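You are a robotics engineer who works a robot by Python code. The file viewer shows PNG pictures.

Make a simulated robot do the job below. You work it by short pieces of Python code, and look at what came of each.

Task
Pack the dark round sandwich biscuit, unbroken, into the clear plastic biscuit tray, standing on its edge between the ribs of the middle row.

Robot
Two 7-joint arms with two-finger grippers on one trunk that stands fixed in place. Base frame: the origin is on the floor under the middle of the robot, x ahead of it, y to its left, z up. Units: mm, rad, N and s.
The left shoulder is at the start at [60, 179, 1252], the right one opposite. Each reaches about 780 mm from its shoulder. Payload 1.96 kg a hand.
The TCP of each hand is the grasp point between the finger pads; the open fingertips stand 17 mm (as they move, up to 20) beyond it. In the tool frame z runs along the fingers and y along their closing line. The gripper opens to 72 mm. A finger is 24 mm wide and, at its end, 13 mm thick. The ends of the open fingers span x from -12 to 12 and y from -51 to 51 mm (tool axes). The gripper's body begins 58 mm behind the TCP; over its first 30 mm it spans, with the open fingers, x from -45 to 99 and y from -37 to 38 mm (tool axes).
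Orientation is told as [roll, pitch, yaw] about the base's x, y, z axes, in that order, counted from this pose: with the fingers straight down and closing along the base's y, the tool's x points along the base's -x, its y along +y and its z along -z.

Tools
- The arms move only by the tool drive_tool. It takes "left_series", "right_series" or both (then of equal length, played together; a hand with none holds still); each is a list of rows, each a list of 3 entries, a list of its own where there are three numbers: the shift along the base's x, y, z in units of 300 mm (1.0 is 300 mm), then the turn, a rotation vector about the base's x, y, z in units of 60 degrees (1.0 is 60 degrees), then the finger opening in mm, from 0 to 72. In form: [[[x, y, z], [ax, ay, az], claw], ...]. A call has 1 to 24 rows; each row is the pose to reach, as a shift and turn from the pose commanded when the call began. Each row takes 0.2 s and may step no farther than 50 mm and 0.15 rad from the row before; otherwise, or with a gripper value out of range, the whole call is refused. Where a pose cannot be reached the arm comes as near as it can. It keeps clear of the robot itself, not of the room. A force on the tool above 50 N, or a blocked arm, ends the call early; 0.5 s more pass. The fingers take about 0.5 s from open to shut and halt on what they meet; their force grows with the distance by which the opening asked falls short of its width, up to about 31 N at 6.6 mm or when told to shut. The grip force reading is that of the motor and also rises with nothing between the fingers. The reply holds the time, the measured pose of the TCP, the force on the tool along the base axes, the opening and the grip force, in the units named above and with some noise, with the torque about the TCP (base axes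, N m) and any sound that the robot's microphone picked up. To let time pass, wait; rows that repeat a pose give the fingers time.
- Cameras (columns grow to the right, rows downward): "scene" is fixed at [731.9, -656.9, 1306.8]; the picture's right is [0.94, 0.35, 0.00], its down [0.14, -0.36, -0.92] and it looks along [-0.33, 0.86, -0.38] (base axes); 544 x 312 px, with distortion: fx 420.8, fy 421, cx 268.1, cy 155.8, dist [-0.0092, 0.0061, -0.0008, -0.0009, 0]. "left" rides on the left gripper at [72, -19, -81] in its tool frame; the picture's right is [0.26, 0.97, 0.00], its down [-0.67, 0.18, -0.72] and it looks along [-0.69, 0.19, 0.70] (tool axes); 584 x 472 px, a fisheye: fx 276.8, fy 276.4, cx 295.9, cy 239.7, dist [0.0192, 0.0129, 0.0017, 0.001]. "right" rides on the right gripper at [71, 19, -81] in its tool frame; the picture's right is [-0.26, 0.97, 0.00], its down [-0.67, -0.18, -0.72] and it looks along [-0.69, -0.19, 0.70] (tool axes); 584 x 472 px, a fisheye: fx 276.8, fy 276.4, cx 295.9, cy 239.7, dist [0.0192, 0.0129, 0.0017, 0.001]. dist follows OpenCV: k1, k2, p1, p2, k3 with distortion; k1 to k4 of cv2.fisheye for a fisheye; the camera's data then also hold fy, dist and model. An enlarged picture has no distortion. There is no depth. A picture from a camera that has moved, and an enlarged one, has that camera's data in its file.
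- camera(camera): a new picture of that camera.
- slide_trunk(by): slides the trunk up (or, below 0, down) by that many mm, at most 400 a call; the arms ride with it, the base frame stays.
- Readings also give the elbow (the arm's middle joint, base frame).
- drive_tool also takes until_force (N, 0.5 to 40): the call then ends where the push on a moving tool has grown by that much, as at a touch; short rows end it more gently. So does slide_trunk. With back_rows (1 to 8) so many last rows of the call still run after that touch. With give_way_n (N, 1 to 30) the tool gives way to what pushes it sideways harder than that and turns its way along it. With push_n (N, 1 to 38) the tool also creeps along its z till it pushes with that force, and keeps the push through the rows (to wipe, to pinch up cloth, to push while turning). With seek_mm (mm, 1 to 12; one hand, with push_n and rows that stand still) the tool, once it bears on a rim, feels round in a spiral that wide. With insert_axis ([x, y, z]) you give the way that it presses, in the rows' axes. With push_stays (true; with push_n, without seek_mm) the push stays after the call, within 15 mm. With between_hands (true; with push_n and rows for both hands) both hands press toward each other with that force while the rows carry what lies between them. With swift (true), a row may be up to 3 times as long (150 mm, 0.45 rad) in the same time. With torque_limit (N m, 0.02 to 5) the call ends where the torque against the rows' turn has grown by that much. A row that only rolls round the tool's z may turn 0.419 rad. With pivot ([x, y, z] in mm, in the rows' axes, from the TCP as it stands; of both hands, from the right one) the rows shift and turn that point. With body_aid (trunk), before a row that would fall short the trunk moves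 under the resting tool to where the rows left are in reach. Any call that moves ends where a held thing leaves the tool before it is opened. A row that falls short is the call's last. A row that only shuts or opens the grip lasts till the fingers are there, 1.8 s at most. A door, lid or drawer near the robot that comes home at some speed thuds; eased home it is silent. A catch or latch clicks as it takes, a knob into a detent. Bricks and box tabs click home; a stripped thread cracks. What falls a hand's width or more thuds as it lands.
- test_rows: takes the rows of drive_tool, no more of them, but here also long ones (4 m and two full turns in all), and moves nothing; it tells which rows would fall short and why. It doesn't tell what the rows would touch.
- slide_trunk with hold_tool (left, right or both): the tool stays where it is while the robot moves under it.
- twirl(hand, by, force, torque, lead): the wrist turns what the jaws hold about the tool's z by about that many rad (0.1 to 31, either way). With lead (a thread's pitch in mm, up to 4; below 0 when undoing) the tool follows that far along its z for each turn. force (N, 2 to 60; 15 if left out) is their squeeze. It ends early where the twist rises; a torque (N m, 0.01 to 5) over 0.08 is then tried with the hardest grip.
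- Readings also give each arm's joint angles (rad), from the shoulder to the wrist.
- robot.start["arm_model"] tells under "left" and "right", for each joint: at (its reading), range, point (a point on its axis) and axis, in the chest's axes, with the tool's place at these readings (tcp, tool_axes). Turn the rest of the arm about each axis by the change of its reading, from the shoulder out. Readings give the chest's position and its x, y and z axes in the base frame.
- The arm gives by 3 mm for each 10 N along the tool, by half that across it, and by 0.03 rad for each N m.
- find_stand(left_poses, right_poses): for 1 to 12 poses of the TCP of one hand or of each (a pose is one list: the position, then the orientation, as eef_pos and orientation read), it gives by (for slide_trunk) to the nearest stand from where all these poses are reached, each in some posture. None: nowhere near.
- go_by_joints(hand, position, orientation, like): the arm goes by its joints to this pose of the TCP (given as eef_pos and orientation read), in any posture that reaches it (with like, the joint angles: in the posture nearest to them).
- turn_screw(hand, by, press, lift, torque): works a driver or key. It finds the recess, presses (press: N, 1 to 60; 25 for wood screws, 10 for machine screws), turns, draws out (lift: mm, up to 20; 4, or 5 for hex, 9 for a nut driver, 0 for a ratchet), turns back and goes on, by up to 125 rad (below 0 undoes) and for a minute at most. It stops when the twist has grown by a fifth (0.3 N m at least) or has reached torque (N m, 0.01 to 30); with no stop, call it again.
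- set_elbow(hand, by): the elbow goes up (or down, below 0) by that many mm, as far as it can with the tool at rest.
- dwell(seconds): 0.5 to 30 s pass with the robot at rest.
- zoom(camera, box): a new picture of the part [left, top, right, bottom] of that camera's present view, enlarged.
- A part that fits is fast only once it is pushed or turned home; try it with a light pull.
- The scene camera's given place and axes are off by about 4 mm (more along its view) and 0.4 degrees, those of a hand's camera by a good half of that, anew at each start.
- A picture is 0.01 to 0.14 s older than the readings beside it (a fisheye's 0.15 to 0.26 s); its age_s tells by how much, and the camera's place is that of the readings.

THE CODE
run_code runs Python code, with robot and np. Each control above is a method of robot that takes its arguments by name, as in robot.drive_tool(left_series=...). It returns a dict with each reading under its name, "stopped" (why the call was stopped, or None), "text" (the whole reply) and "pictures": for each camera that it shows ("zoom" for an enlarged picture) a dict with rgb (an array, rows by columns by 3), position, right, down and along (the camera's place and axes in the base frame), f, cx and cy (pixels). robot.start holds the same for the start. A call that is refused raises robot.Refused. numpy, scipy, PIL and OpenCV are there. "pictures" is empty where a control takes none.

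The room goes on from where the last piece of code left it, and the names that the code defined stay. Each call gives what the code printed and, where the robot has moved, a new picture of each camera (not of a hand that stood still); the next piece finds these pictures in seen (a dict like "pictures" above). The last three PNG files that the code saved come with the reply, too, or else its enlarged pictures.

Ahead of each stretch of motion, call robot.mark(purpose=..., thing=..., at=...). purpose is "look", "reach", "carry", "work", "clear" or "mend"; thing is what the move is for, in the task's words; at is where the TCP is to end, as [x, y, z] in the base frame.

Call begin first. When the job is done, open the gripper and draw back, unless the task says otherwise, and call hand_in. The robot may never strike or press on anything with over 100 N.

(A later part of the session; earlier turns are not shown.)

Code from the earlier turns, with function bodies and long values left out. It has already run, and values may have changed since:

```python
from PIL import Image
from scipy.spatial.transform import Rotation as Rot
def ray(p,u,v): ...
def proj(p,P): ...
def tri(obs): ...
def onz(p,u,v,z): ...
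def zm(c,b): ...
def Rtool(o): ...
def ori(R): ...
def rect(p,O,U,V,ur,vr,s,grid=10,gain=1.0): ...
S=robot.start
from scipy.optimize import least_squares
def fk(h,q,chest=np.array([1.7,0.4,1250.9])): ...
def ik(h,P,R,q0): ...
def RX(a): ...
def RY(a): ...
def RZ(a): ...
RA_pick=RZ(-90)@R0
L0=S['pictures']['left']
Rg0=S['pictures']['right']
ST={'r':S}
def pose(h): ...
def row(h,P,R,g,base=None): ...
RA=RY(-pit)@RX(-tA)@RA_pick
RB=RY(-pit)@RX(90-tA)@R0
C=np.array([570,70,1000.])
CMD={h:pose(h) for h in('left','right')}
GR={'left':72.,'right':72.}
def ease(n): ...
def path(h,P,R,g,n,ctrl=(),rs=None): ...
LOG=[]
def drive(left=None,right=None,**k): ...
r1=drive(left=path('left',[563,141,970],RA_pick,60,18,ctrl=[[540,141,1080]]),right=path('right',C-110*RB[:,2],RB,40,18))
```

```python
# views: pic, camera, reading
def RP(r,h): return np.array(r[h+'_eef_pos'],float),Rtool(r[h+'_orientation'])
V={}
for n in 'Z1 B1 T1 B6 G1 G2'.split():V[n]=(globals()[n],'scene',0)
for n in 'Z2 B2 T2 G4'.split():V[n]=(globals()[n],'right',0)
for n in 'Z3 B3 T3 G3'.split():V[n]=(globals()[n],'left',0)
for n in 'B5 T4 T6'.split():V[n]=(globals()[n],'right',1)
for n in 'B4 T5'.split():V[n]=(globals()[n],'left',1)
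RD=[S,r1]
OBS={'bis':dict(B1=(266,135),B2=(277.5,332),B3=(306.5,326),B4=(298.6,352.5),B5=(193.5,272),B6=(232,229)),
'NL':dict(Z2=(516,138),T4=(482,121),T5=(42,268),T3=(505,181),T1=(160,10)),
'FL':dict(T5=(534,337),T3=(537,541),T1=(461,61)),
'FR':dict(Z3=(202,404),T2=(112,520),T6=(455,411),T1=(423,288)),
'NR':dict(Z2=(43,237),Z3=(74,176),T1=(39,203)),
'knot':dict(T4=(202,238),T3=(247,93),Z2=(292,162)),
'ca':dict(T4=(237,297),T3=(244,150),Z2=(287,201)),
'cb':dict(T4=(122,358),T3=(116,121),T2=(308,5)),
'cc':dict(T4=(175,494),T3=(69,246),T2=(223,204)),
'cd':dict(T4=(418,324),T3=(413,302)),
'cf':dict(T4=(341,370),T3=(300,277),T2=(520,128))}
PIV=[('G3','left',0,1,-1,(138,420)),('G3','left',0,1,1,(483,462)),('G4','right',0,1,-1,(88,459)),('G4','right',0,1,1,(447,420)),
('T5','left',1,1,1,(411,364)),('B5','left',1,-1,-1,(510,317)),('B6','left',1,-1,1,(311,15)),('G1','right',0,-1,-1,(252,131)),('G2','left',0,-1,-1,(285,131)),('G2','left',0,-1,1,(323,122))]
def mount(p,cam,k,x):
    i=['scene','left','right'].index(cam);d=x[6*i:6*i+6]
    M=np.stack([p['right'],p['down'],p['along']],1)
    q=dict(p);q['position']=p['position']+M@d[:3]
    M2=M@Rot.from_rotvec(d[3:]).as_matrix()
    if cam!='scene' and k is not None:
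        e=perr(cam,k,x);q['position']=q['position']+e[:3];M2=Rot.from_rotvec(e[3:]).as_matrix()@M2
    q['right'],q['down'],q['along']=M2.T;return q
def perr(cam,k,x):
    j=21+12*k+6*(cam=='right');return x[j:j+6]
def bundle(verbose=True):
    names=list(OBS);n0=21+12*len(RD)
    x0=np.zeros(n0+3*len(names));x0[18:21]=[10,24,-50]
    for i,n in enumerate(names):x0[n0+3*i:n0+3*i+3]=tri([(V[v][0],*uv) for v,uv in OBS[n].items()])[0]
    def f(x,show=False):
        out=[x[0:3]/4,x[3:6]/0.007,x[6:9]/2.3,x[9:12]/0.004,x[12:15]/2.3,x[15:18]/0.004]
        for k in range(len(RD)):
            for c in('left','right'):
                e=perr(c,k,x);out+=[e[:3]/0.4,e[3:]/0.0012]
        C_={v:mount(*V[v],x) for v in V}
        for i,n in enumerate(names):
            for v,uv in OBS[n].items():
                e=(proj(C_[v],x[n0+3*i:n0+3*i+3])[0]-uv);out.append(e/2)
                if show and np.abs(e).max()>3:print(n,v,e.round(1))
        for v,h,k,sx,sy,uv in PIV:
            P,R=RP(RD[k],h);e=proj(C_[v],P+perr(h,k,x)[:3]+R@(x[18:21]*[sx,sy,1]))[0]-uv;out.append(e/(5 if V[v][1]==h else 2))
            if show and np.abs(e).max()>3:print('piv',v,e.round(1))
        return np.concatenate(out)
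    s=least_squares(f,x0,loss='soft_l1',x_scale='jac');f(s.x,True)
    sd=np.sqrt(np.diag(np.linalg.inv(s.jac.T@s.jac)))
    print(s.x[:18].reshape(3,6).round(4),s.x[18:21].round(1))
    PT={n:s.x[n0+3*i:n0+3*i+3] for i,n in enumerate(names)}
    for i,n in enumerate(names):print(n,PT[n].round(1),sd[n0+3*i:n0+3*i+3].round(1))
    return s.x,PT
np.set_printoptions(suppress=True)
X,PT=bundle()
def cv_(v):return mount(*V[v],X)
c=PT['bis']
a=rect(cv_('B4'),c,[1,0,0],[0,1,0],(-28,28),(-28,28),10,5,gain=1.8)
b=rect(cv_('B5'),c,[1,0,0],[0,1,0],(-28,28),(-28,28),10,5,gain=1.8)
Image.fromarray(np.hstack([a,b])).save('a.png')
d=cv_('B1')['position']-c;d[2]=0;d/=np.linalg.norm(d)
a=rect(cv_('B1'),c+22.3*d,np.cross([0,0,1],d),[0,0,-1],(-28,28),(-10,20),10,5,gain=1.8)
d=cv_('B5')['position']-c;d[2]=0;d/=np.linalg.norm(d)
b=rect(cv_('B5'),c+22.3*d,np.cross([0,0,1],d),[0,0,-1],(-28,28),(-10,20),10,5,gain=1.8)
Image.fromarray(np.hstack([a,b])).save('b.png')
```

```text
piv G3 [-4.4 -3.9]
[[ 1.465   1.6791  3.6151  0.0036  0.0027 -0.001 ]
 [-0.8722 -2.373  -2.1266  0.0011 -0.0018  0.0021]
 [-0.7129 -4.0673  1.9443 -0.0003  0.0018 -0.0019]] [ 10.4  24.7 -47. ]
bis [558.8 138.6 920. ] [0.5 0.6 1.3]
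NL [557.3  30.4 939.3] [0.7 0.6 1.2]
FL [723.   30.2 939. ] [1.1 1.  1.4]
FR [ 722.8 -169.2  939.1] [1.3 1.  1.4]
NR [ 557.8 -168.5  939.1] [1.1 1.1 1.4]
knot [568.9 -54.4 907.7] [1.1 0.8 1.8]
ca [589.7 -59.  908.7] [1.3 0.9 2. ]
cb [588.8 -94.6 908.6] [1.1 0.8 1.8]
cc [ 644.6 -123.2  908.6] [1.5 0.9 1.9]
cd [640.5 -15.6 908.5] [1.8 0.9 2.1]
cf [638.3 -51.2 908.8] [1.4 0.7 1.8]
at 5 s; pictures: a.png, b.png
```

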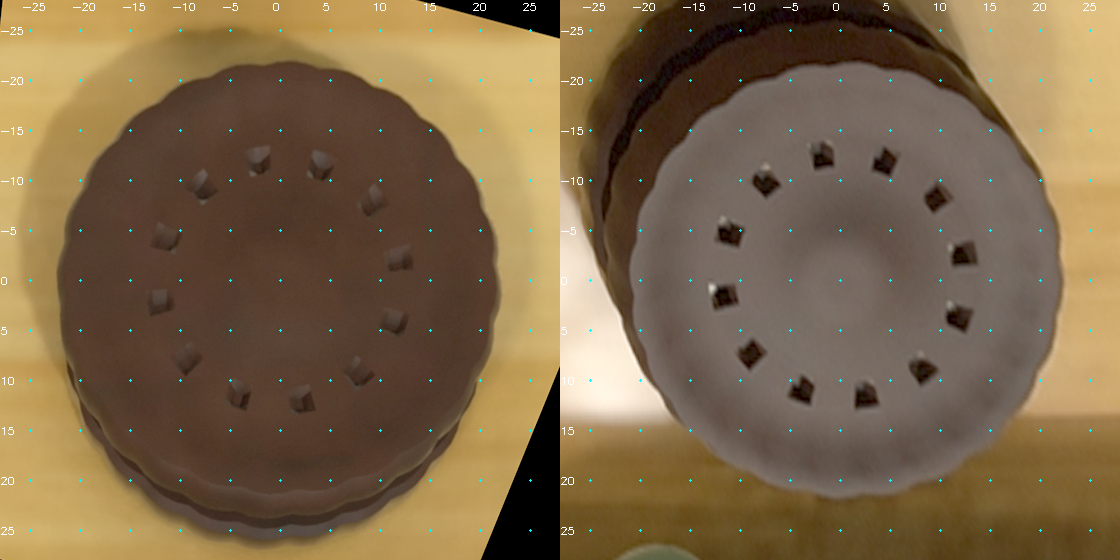

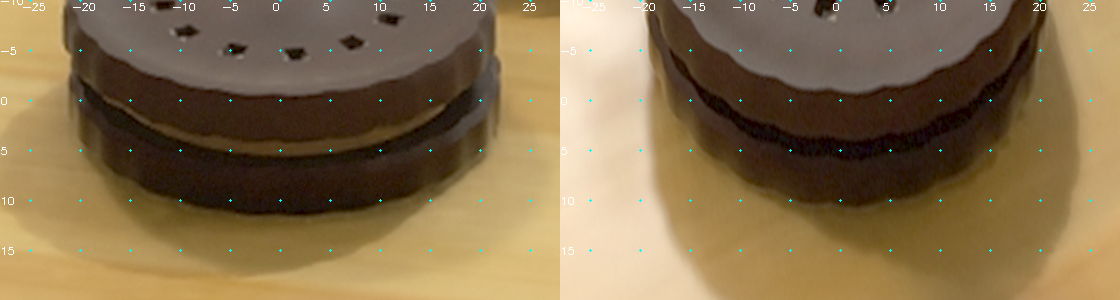

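```python
def sync(h): CMD[h]=pose(h)
sync('left')
robot.mark(purpose='reach',thing='dark round sandwich biscuit',at=[558.8,138.6,929])
r2=drive(left=path('left',[558.8,138.6,929],RA_pick,52,10,ctrl=[[558.8,138.6,955]]),until_force=4)
B7=zm('left',[200,130,390,270]);B8=zm('right',[245,10,325,100]);B9=zm('scene',[292,155,352,197])
```

```text
clock: 8.0
left_eef_pos: [558.7, 139.0, 930.1]
left_orientation: [0.003, -0.006, -1.572]
left_wrist_force: [0.9, 0.9, 1.0]
left_moment: [0.03, -0.02, -0.03]
left_grip_width: 52.2
left_finger_force: 0.1
left_joint angles: [0.099, 1.18, 0.279, 1.251, -0.375, 0.754, -1.285]
left_elbow: [326.1, 195.2, 1321.4]
right_eef_pos: [541.2, -8.2, 1075.5]
right_orientation: [0.784, -0.351, -0.002]
right_wrist_force: [-0.4, -0.2, 0.1]
right_moment: [0.01, 0.02, -0.01]
right_grip_width: 40.8
right_finger_force: 0.1
right_joint angles: [0.258, 0.813, 0.435, 1.707, 0.984, 0.579, -0.967]
right_elbow: [274.8, -220.9, 1415.1]
left joints allow a turn about the tool's z of: [1.92, -4.887]
trunk travel left (down, up): [-797.0, 193.0]
chest position: [3.1, -0.1, 1252.2]
chest axes: [[1.0, 0.0, -0.0027], [0.0, 1.0, -0.0001], [0.0027, 0.0001, 1.0]]
stopped in row 10 (left hand): the force on the tool changed by as much as was asked; the commanded pose now lies on the row's line, as far along as the tool got
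at 8 s; pictures: scene, left, 032_zoom.png, 033_zoom.png, 034_zoom.png
```

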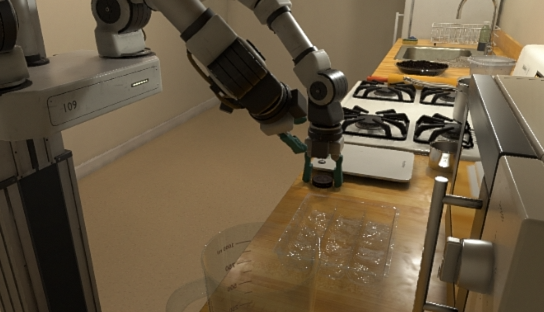

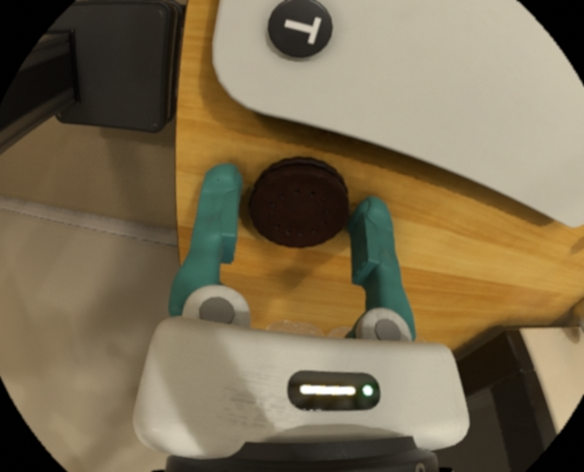

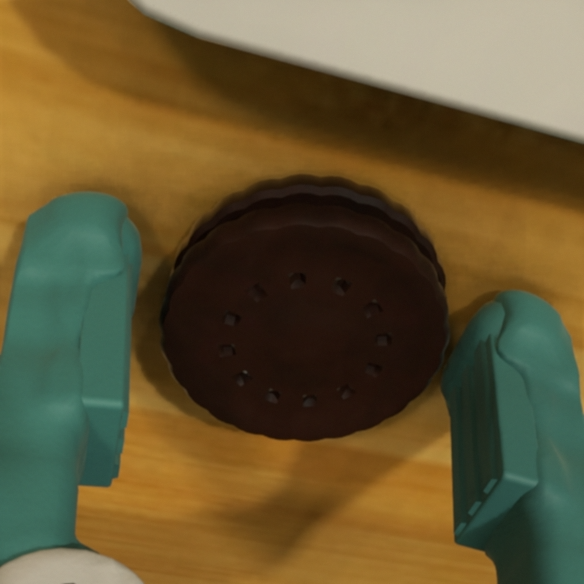

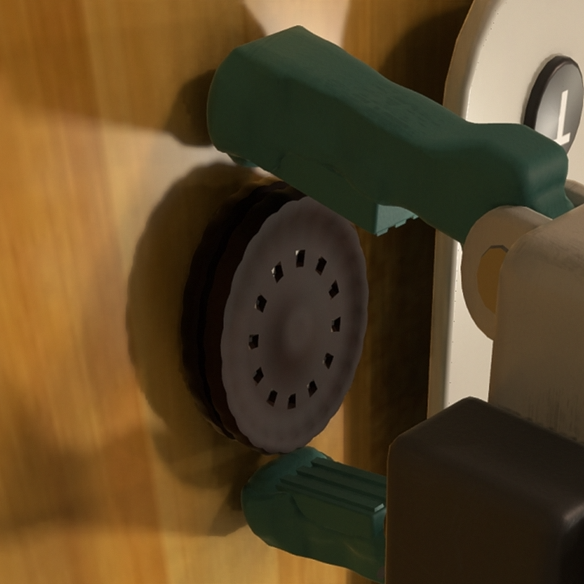

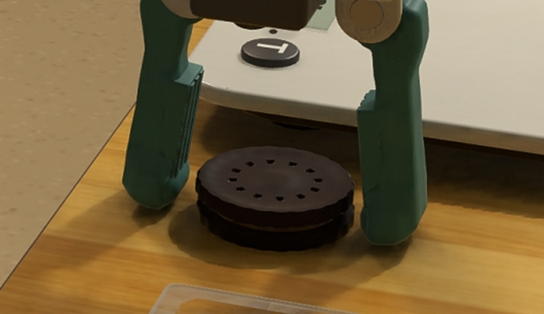

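```python
RD.append(r2)
V['B7']=(B7,'left',2);V['B8']=(B8,'right',2);V['B9']=(B9,'scene',2)
OBS['bis'].update(B7=(303.5,346),B8=(295.5,333),B9=(275,176))
PIV+= [('B8','left',2,-1,-1,(497,277)),('B9','left',2,-1,1,(362,11))]
X,PT=bundle()
P,R=RP(r2,'left')
print(R.T@(PT['bis']-P))
a=rect(cv_('B7'),[P[0],P[1],PT['bis'][2]],[1,0,0],[0,1,0],(-42,42),(-28,28),9,5,gain=1.8)
b=rect(cv_('B9'),P,[1,0,0],[0,0,-1],(-42,42),(-26,30),9,5,gain=1.8)
Image.fromarray(np.hstack([a,b])).save('a.png')
```

```text
piv G3 [-8.  -3.9]
[[ 1.6496  1.6756  2.2415  0.0031  0.0027 -0.0002]
 [-0.431  -2.2695 -1.9238  0.0012 -0.0029  0.002 ]
 [-0.6735 -3.8915  1.9435 -0.0004  0.0008 -0.0019]] [ 10.5  24.8 -47.2]
bis [559.2 138.2 919.8] [0.5 0.6 1.1]
NL [557.6  30.  939.1] [0.6 0.6 1.1]
FL [723.5  29.6 938.6] [1.1 1.  1.2]
FR [ 723.3 -169.9  938.9] [1.2 0.9 1.3]
NR [ 558.1 -169.2  938.9] [1.  1.  1.3]
knot [569.1 -54.8 907.6] [1.1 0.7 1.8]
ca [589.9 -59.4 908.6] [1.3 0.8 1.9]
cb [589.  -95.1 908.6] [1.1 0.7 1.7]
cc [ 644.8 -123.7  908.6] [1.5 0.9 1.8]
cd [640.7 -16.  908.4] [1.8 0.9 2.1]
cf [638.5 -51.7 908.7] [1.3 0.7 1.7]
[-0.70929125  0.48946681 10.34750675]
at 8 s; pictures: a.png
```

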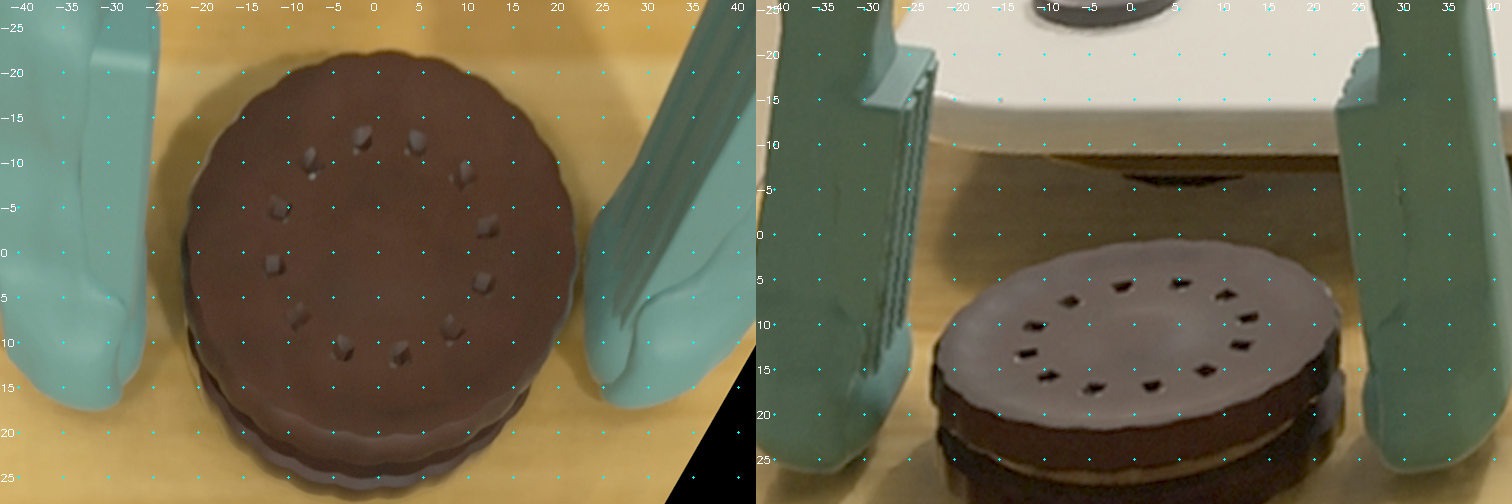

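```python
robot.mark(purpose='reach',thing='dark round sandwich biscuit',at=[559,138.6,930.4])
up=[0.3/300,0,0.4/300]
r3=drive(left=[[up,[0,0,0],g] for g in (48.5,45,41.5,41.5,41.5)])
B10=zm('left',[200,130,390,270]);B11=zm('scene',[292,155,352,197])
```

```text
clock: 9.3
left_eef_pos: [559.0, 139.1, 930.4]
left_orientation: [0.0, -0.003, -1.574]
left_wrist_force: [0.4, 0.7, -0.7]
left_mean force: [-0.02, 0.04, 0.1]
left_moment: [0.06, -0.01, 0.0]
left_grip_width: 44.6
left_finger_force: 8.3
left_joint angles: [0.101, 1.182, 0.281, 1.246, -0.375, 0.761, -1.288]
left_elbow: [326.1, 195.2, 1321.4]
right_eef_pos: [541.3, -8.3, 1075.6]
right_orientation: [0.784, -0.351, -0.002]
right_wrist_force: [-0.1, -0.3, -0.5]
right_mean force: [0.05, 0.07, 0.29]
right_moment: [-0.03, -0.02, -0.01]
right_grip_width: 40.8
right_finger_force: 0.1
right_joint angles: [0.258, 0.813, 0.435, 1.707, 0.984, 0.579, -0.967]
right_elbow: [274.8, -220.9, 1415.1]
left joints allow a turn about the tool's z of: [1.92, -4.887]
trunk travel left (down, up): [-797.0, 193.0]
chest position: [3.3, -0.2, 1252.2]
chest axes: [[1.0, 0.0, -0.0028], [0.0, 1.0, 0.0], [0.0028, 0.0, 1.0]]
at 9 s; pictures: scene, left, 037_zoom.png, 038_zoom.png
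```

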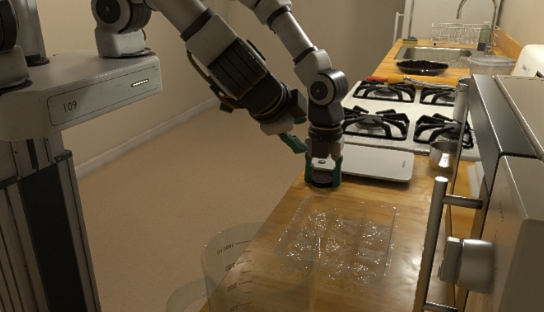

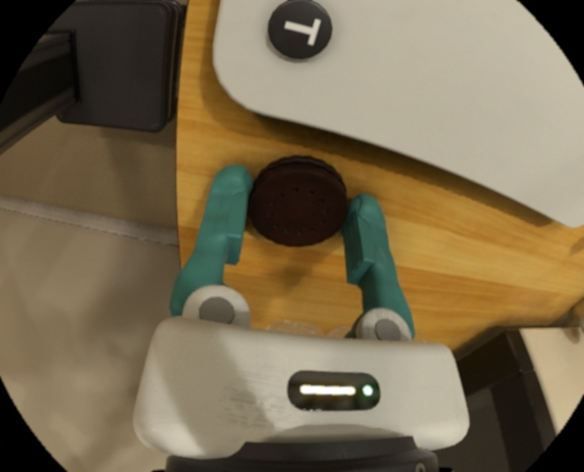

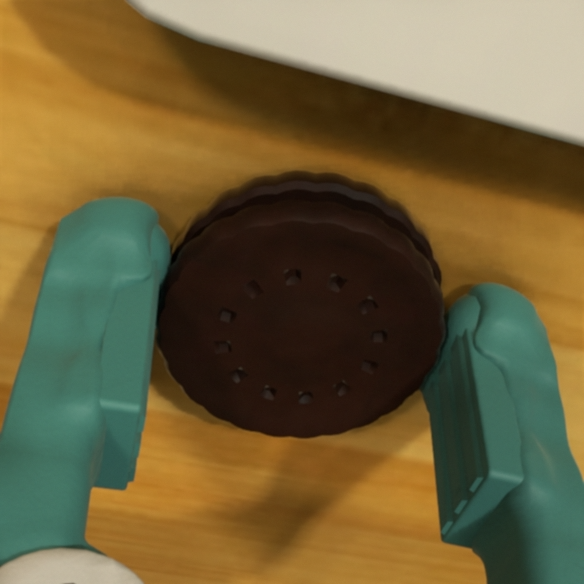

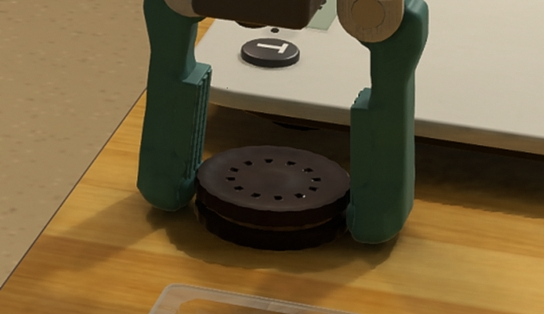

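```python
sync('left');sync('right')
C=np.array([568,72,1000.])
PA=C-15*RA[:,2]
lr=path('left',PA,RA,41.5,14,ctrl=[[559,139,995]],rs=lambda s:s**1.4)
rr=path('right',C-62*RB[:,2],RB,36,14)
for q in lr:
    P=CMD['left'][0]+np.array(q[0])*300;R=Rot.from_rotvec(np.array(q[1])*np.radians(60)).as_matrix()@CMD['left'][1]
    zmin=min((P+R@[99,y,-58])[2] for y in(-40,40))
    assert zmin>955,zmin
robot.mark(purpose='carry',thing='dark round sandwich biscuit',at=list(PA))
r4=drive(left=lr,right=rr)
P4=r4['pictures']
H1=zm('left',[200,130,390,270]);H2=zm('right',[205,100,385,280]);H3=zm('scene',[305,110,385,170])
```

```text
clock: 11.5
left_eef_pos: [562.9, 115.9, 993.6]
left_orientation: [0.214, -0.419, -1.69]
left_wrist_force: [-0.6, -0.4, -0.1]
left_moment: [-0.01, -0.01, 0.01]
left_grip_width: 39.8
left_finger_force: 0.0
left_joint angles: [0.496, 1.087, 0.651, 1.491, -0.202, 0.572, -1.663]
left_elbow: [294.5, 280.0, 1352.4]
right_eef_pos: [549.6, 16.0, 1052.1]
right_orientation: [0.784, -0.349, -0.002]
right_wrist_force: [0.1, 0.6, -0.3]
right_moment: [-0.01, -0.03, -0.01]
right_grip_width: 37.9
right_finger_force: 0.2
right_joint angles: [0.202, 0.906, 0.442, 1.634, 0.986, 0.527, -0.967]
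right_elbow: [293.1, -211.8, 1394.1]
left joints allow a turn about the tool's z of: [1.745, -5.411]
right joints allow a turn about the tool's z of: [4.014, -3.491]
trunk travel left (down, up): [-797.0, 193.0]
chest position: [3.2, 0.2, 1252.2]
chest axes: [[1.0, 0.0, -0.0027], [0.0, 1.0, -0.0003], [0.0027, 0.0003, 1.0]]
stopped in row 9 (left hand): the held thing left the tool; the commanded pose is now the measured one
at 12 s; pictures: scene, right, left, 041_zoom.png, 042_zoom.png, 043_zoom.png
```

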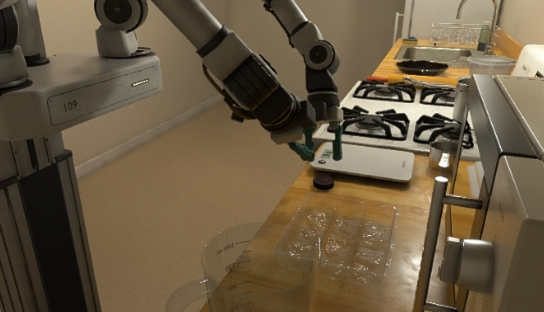

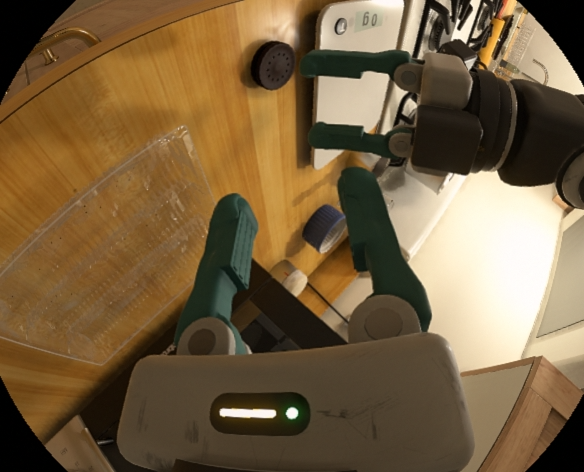

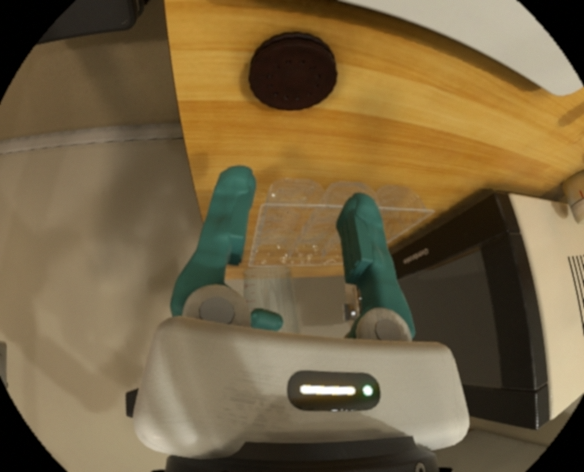

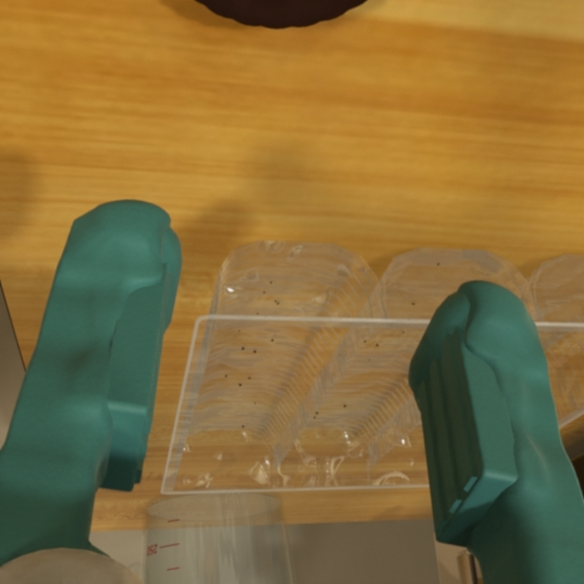

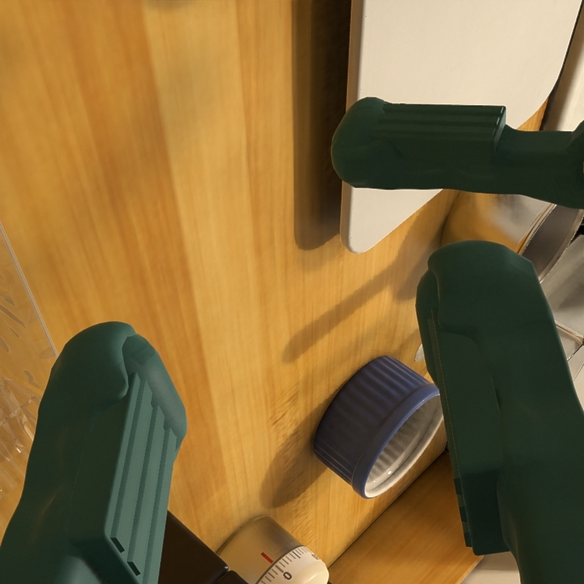

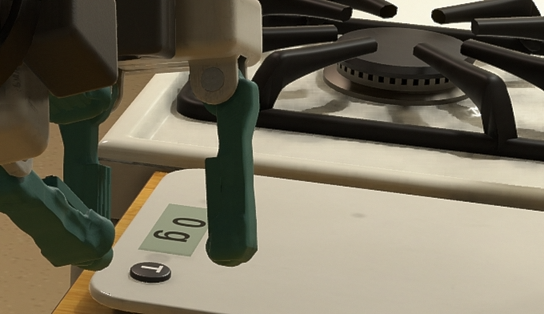

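```python
B12=zm('left',[240,20,345,120]);B13=zm('right',[240,30,340,110]);B14=zm('scene',[297,166,349,196])
```

```text
at 12 s; pictures: 045_zoom.png, 046_zoom.png, 047_zoom.png
```

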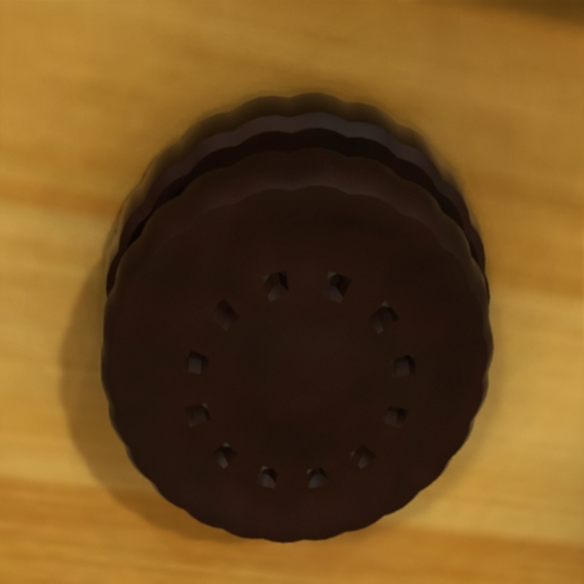

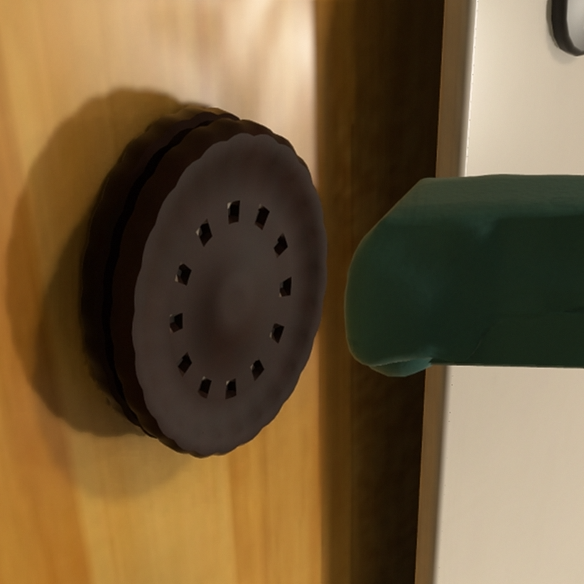

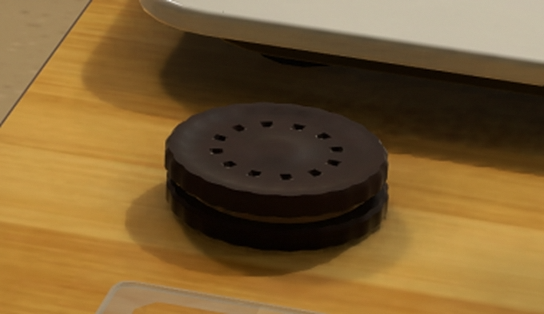

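```python
F1=zm('right',[295,110,385,165]);F2=zm('right',[290,35,380,95]);F3=zm('scene',[322,128,356,164])
```

```text
at 12 s; pictures: 048_zoom.png, 049_zoom.png, 050_zoom.png
```

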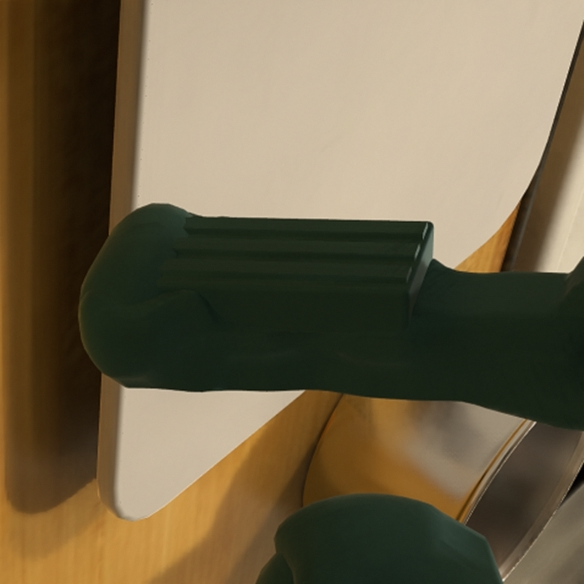

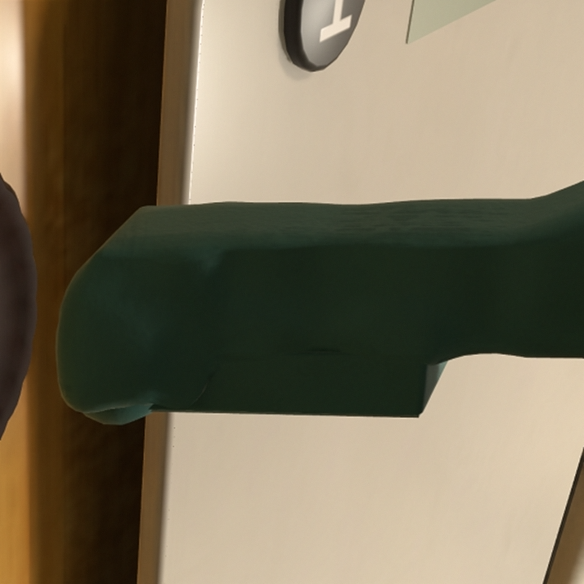

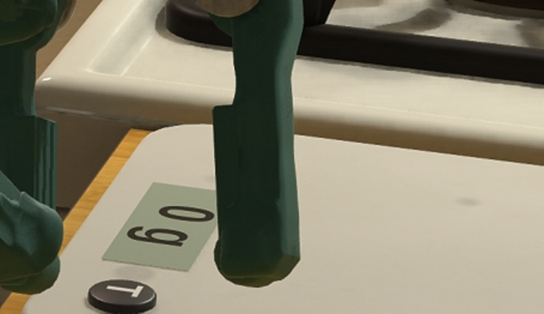

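```python
RD.append(r4)
V['B12']=(B12,'left',3);V['B13']=(B13,'right',3);V['B14']=(B14,'scene',3);V['H1']=(H1,'left',3);V['H3']=(H3,'scene',3)
OBS['bis2']=dict(B12=(298.5,391),B13=(232,307),B14=(276,151))
OBS['NL']['H1']=(197,317);OBS['NR']['H1']=(162,493);OBS['cd']['H1']=(438,264)
PIV+=[('H3','left',3,-1,1,(213,80))]
X,PT=bundle()
F4=zm('right',[325,160,415,285]);F5=zm('left',[185,160,275,275]);F6=zm('right',[185,188,275,300])
V['F4']=(F4,'right',3);V['F5']=(F5,'left',3);V['F6']=(F6,'right',3);V['F1']=(F1,'right',3);V['F2']=(F2,'right',3);V['F3']=(F3,'scene',3)
Pr,Rr=RP(r4,'right');Pl,Rl=RP(r4,'left')
print('right cam in left tool',Rl.T@(cv_('F1')['position']-Pl),'scene',Rl.T@(cv_('F3')['position']-Pl))
a=rect(cv_('F4'),Pr,Rr[:,1],Rr[:,2],(8,42),(-25,32),12,5,gain=2)
b=rect(cv_('F5'),Pl,Rl[:,1],Rl[:,2],(-42,-8),(-25,32),12,5,gain=2)
c=rect(cv_('F3'),Pl,Rl[:,1],Rl[:,2],(8,42),(-25,32),12,5,gain=2)
d=rect(cv_('F2'),Pl,Rl[:,1],Rl[:,2],(-42,-8),(-25,32),12,5,gain=2)
Image.fromarray(np.hstack([a,b,c,d])).save('a.png')
a=rect(cv_('F1'),Pl+20*Rl[:,1],Rl[:,0],Rl[:,2],(-25,25),(-25,30),12,5,gain=2.2)
b=rect(cv_('F6'),Pr-19*Rr[:,1],Rr[:,0],Rr[:,2],(-25,25),(-25,30),12,5,gain=2)
Image.fromarray(np.hstack([a,b])).save('b.png')
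Image.fromarray((255*(np.hstack([F4['rgb'],F6['rgb']])/255.)**0.55).astype(np.uint8)).save('c.png')
```

```text
NR H1 [ 0.7 -3.9]
cd T4 [-4.9  0.5]
cd T3 [17.5  0.4]
piv G3 [-5.4 -3.9]
piv G4 [-3.6  0.8]
[[ 0.8699  0.357   2.7077  0.0024  0.0035  0.0002]
 [-0.717  -1.9573 -2.9988  0.0017 -0.0021  0.0016]
 [-0.5366 -3.2679  1.7328  0.      0.0009 -0.0018]] [ 10.5  24.8 -47.8]
bis [559.1 138.2 920.4] [0.4 0.5 1.1]
NL [557.3  29.8 940.2] [0.5 0.6 1. ]
FL [723.4  29.8 939.5] [1.  0.9 1.2]
FR [ 722.9 -169.7  939.7] [1.2 0.9 1.2]
NR [ 557.5 -169.   940.4] [0.9 1.  1.3]
knot [568.9 -54.9 908.3] [1.1 0.7 1.7]
ca [589.8 -59.5 909.3] [1.3 0.8 1.9]
cb [588.8 -95.1 909.4] [1.1 0.7 1.6]
cc [ 644.6 -123.7  909.4] [1.4 0.9 1.7]
cd [651.1 -16.  896.5] [1.2 1.6 1.8]
cf [638.4 -51.7 909.4] [1.3 0.7 1.6]
bis2 [563.2 130.7 920.8] [0.5 0.7 1. ]
right cam in left tool [-179.85055937  -79.2326213   -44.32112103] scene [-807.1667906   249.61690645   72.80522534]
at 12 s; pictures: a.png, b.png, c.png
```

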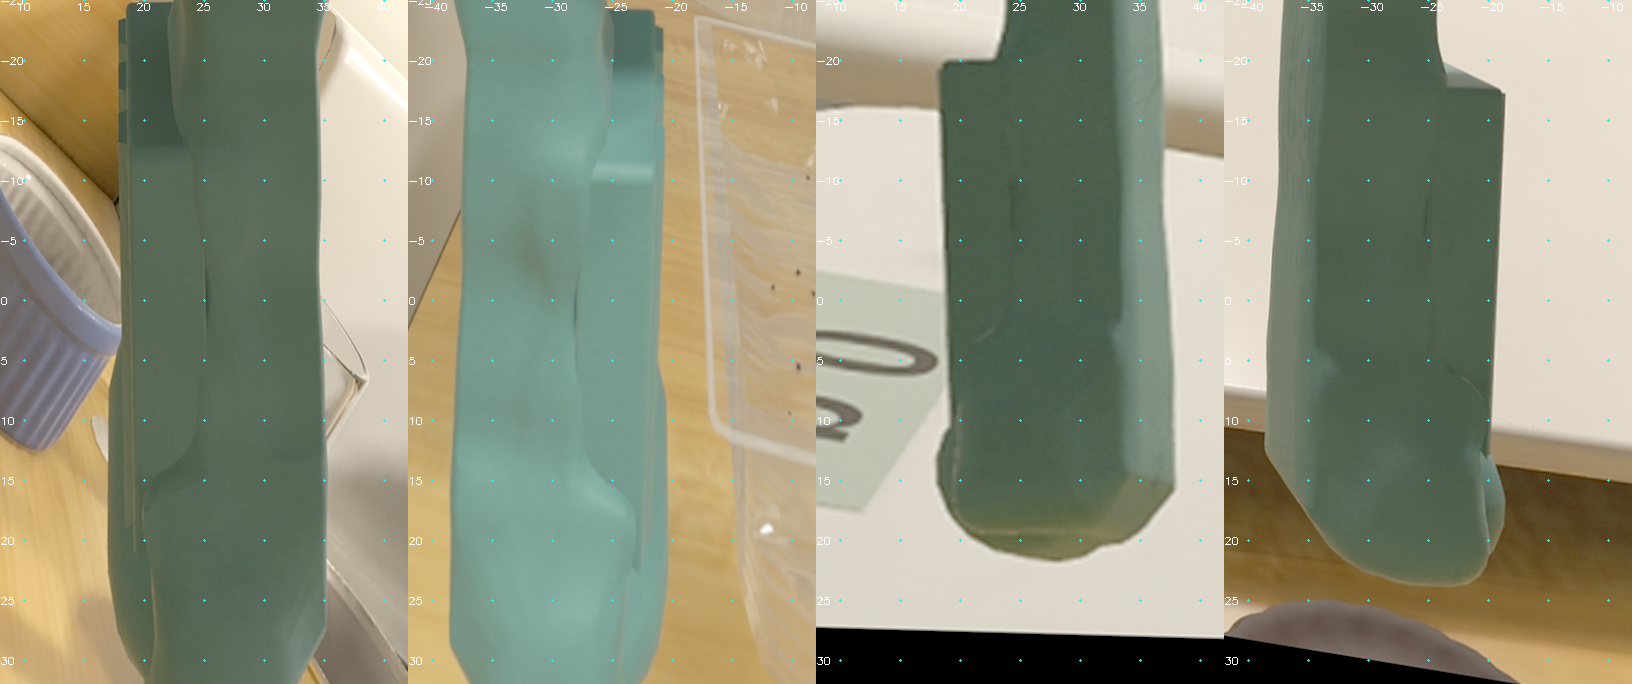

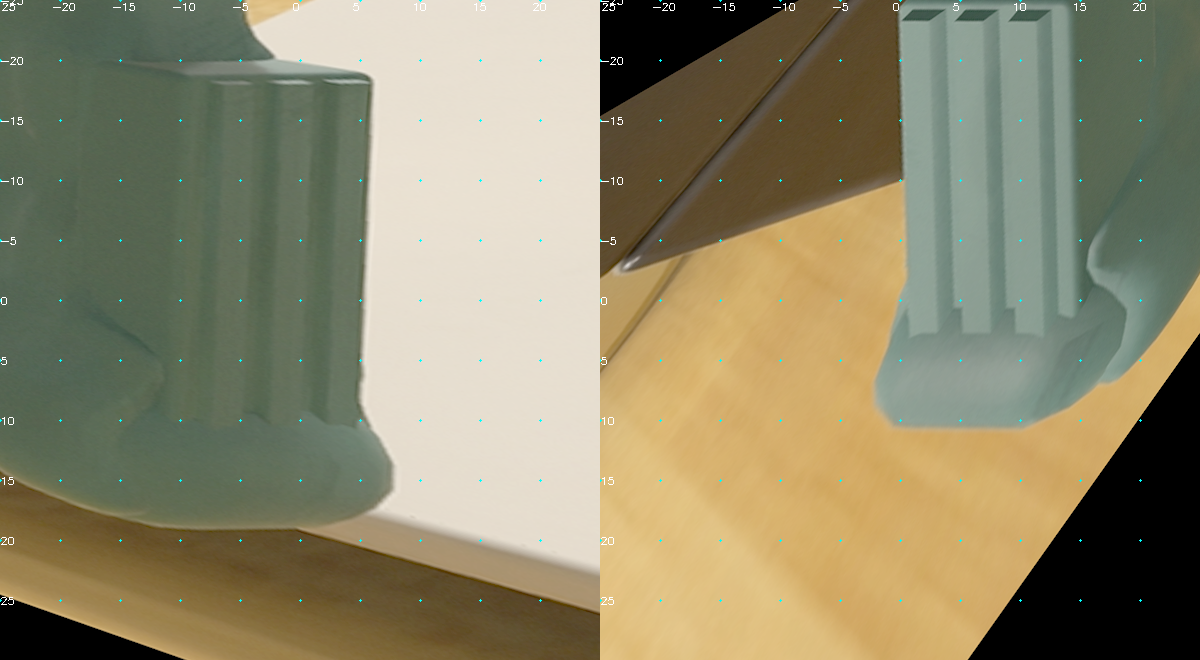

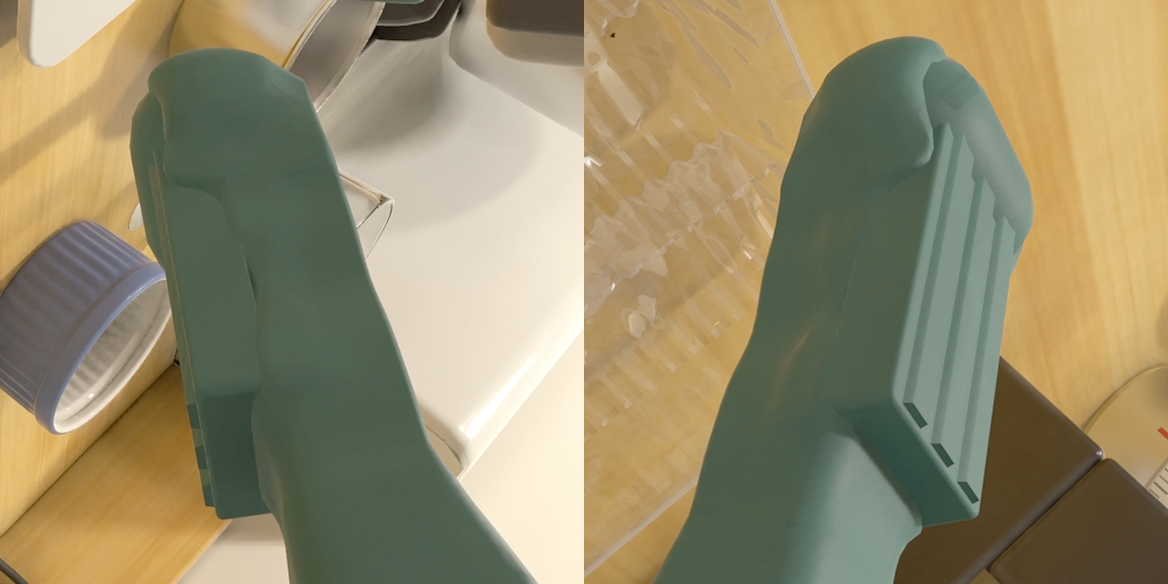

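```python
del OBS['cd']['H1']
RD.append(r3);V['B10']=(B10,'left',4);V['B11']=(B11,'scene',4)
OBS['bis1']=dict(B10=(299.5,342.5),B11=(273.5,175))
X,PT=bundle()
P,R=RP(r3,'left');print('held',R.T@(PT['bis1']-P))
a=rect(cv_('B10'),P,R[:,1],R[:,2],(-34,-10),(-8,32),18,5,gain=2.2)
b=rect(cv_('B11'),P,R[:,1],R[:,2],(-34,34),(-8,32),18,5,gain=2.2)
Image.fromarray(np.hstack([a,b])).save('a.png')
E1=zm('left',[140,10,230,170]);E2=zm('right',[110,0,260,60]);E3=zm('scene',[285,155,335,200])
V['E1']=(E1,'left',3);V['E2']=(E2,'right',3);V['E3']=(E3,'scene',3)
ims=[rect(cv_(v),[0,0,909],[1,0,0],[0,1,0],(480,520),(60,170),7,10,gain=1.3) for v in('E1','E2','E3','B2','B3')]
Image.fromarray(np.hstack(ims)).save('b.png')
L0c=mount(L0,'left',0,X);R0c=mount(Rg0,'right',0,X)
print('handle',tri([(L0c,124,98),(R0c,311,121)]),tri([(L0c,192,104),(R0c,387,108)]))
```

```text
piv G3 [-6.4 -4.5]
piv G4 [-3.9  0.9]
[[ 1.0224  0.3152  2.7215  0.0024  0.0032  0.0007]
 [-0.5782 -1.7753 -3.0236  0.0026 -0.0027  0.0011]
 [-0.4997 -3.264   1.5948 -0.      0.0008 -0.002 ]] [ 10.5  24.8 -47.9]
bis [559.  138.1 920.4] [0.4 0.5 1.1]
NL [557.2  29.7 940.3] [0.5 0.6 1. ]
FL [723.3  29.6 939.4] [1.  0.9 1.2]
FR [ 722.7 -169.8  939.9] [1.2 0.9 1.2]
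NR [ 557.4 -169.1  940.6] [0.9 1.  1.3]
knot [568.6 -55.  908.8] [1.1 0.7 1.7]
ca [589.4 -59.6 909.8] [1.3 0.8 1.9]
cb [588.4 -95.2 909.9] [1.1 0.7 1.6]
cc [ 644.2 -123.7  909.8] [1.5 0.9 1.8]
cd [640.4 -16.3 909.3] [1.8 0.9 2. ]
cf [638.  -51.8 909.8] [1.3 0.7 1.6]
bis2 [563.1 130.8 920.7] [0.5 0.7 1. ]
bis1 [557.9 138.1 921.2] [0.6 0.8 1.1]
held [-0.94745032 -1.09146587  9.17733502]
handle (array([ 493.4, -120. ,  797.3]), [1.8, 1.8]) (array([490.8,  13.1, 803.2]), [1.5, 1.5])
at 12 s; pictures: a.png, b.png
```

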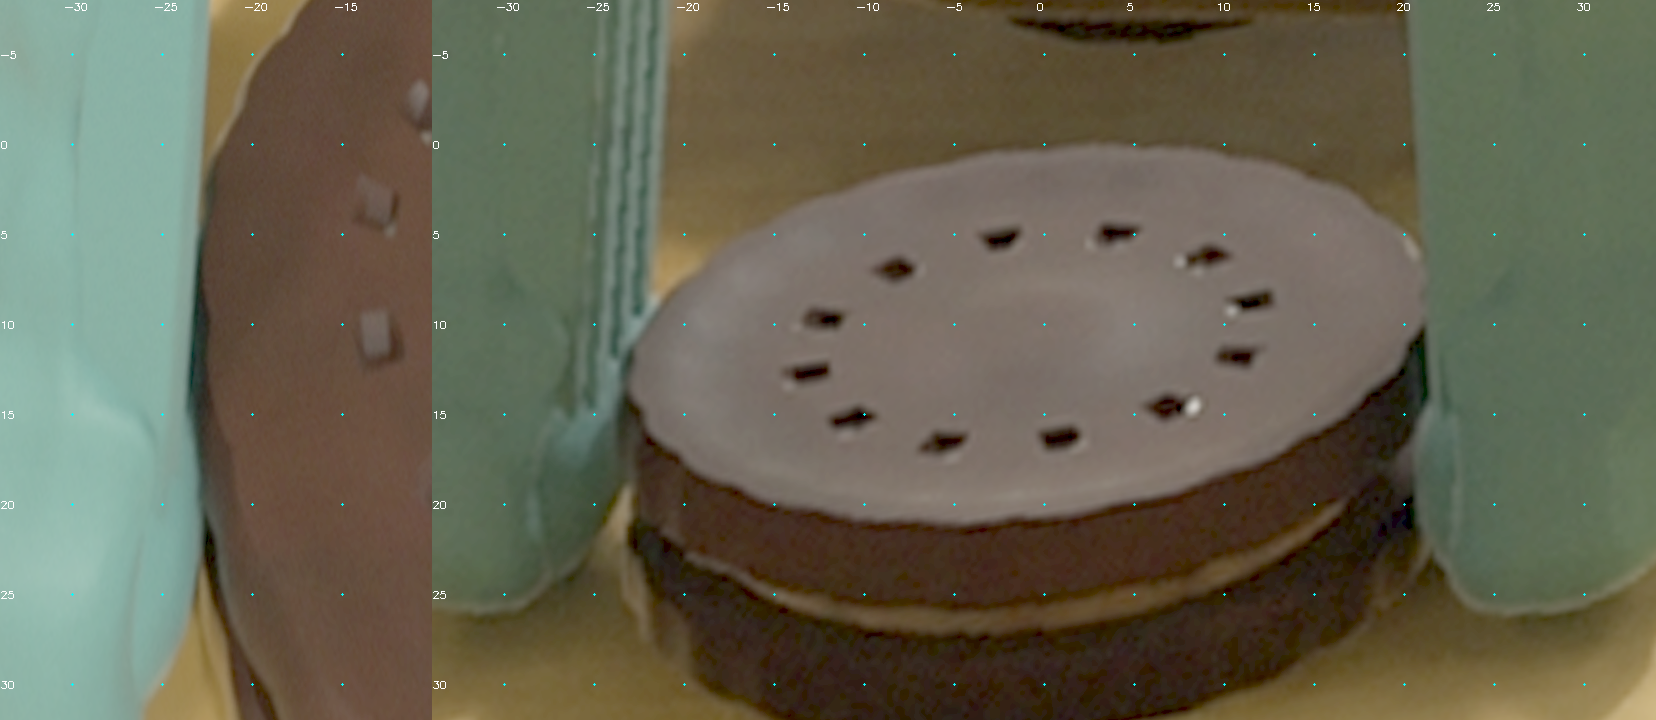

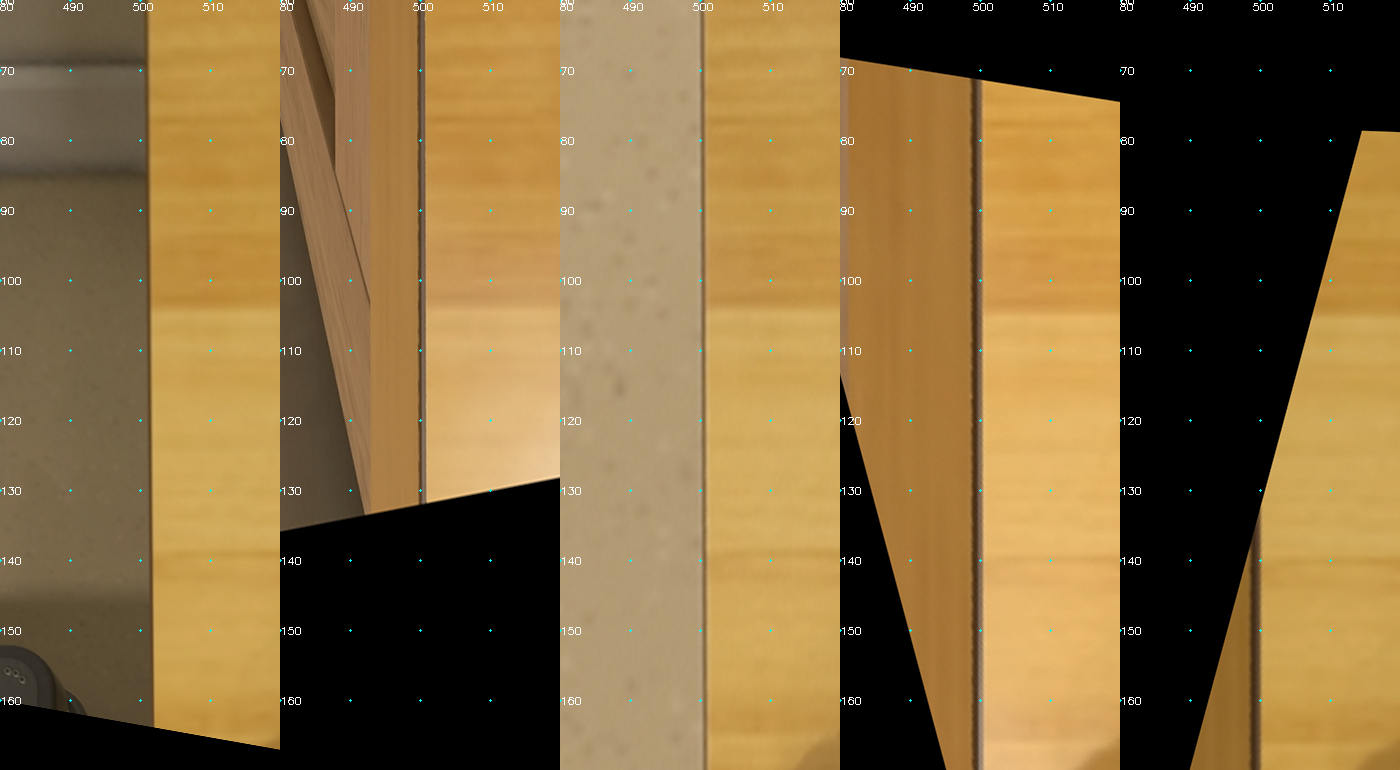

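```python
RE=np.array([[0,1,0],[0,0,1],[1,0,0.]]).T
print(np.linalg.det(RE),ori(RE))
sync('left');sync('right')
def poses(h,rows):
    return [(CMD[h][0]+np.array(q[0])*300,Rot.from_rotvec(np.array(q[1])*np.radians(60)).as_matrix()@CMD[h][1]) for q in rows]
rr=path('right',[415,125,918],RE,34,18,ctrl=[[420,20,1030]])
q=np.array(r4['right_joint angles'])
for P,R in poses('right',rr):
    q,e,el=ik('right',P,R,q);print(P.round(),q,e,el)
print(robot.test_rows(right_series=rr+[row('right',[478,131,915.5],RE,34)])['text'])
```

```text
1.0 [ 1.57079633  0.         -1.57079633]
[ 547.   16. 1052.] [ 0.21  0.92  0.45  1.64  1.    0.52 -0.98] 0.0 [ 291. -212. 1391.]
[ 541.   16. 1050.] [ 0.27  0.92  0.51  1.69  1.07  0.46 -1.06] 0.0 [ 289. -223. 1392.]
[ 531.   17. 1048.] [ 0.37  0.95  0.63  1.78  1.19  0.36 -1.21] 0.0 [ 287. -245. 1387.]
[ 519.   19. 1045.] [ 0.52  1.03  0.79  1.87  1.48  0.24 -1.57] 0.0 [ 284. -277. 1371.]
[ 505.   21. 1041.] [ 0.41  0.94  0.64  1.97  2.02  0.42 -1.97] 0.0 [ 284. -252. 1388.]
[ 491.   25. 1035.] [ 0.33  0.92  0.57  2.06  2.32  0.59 -2.17] 0.0 [ 286. -236. 1391.]
[ 477.   30. 1027.] [ 0.28  0.96  0.54  2.14  2.53  0.77 -2.3 ] 0.0 [ 293. -227. 1383.]
[ 463.   37. 1018.] [ 0.25  1.03  0.55  2.18  2.68  0.96 -2.4 ] 0.0 [ 304. -221. 1364.]
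[ 451.   45. 1008.] [ 0.64  1.52  0.89  2.19  2.71  0.96 -2.99] 0.0 [ 294. -317. 1243.]
[441.  55. 996.] [ 0.71  1.72  0.9   2.14  2.57  0.96 -3.  ] 19.0 [ 278. -329. 1190.]
[432.  66. 983.] [ 0.79  1.97  0.89  2.06  2.37  0.96 -3.  ] 33.6 [ 249. -329. 1126.]
[426.  77. 970.] [ 0.89  2.29  0.89  1.93  2.1   0.96 -3.  ] 40.6 [ 201. -308. 1058.]
[421.  89. 957.] [ 1.01  2.61  0.87  1.79  1.83  0.96 -3.  ] 39.0 [ 145. -265. 1008.]
[418. 100. 945.] [ 1.04  2.71  0.88  1.74  1.78  0.96 -3.  ] 35.5 [ 131. -246.  997.]
[416. 110. 934.] [ 1.    2.71  0.91  1.72  1.82  0.96 -3.  ] 43.1 [ 134. -243.  998.]
[415. 118. 926.] [ 0.96  2.71  0.94  1.71  1.86  0.96 -3.  ] 53.6 [ 138. -240.  998.]
[415. 123. 920.] [ 0.92  2.71  0.97  1.7   1.88  0.96 -3.  ] 61.4 [ 141. -238.  998.]
[415. 125. 918.] [ 0.91  2.71  0.98  1.69  1.89  0.96 -3.  ] 64.3 [ 142. -237.  999.]
right hand would fall short: row 10, 11, 12, 13, 14, 15, 16, 17, 18, 19 (row 10: joint 6, 7 at its end (1 is at the shoulder); short by 18.0 mm and 0.122 rad; another posture of the arm reaches the last pose; with body_aid the robot looks for a place from which the rows are in reach)
at 12 s; pictures: scene
```

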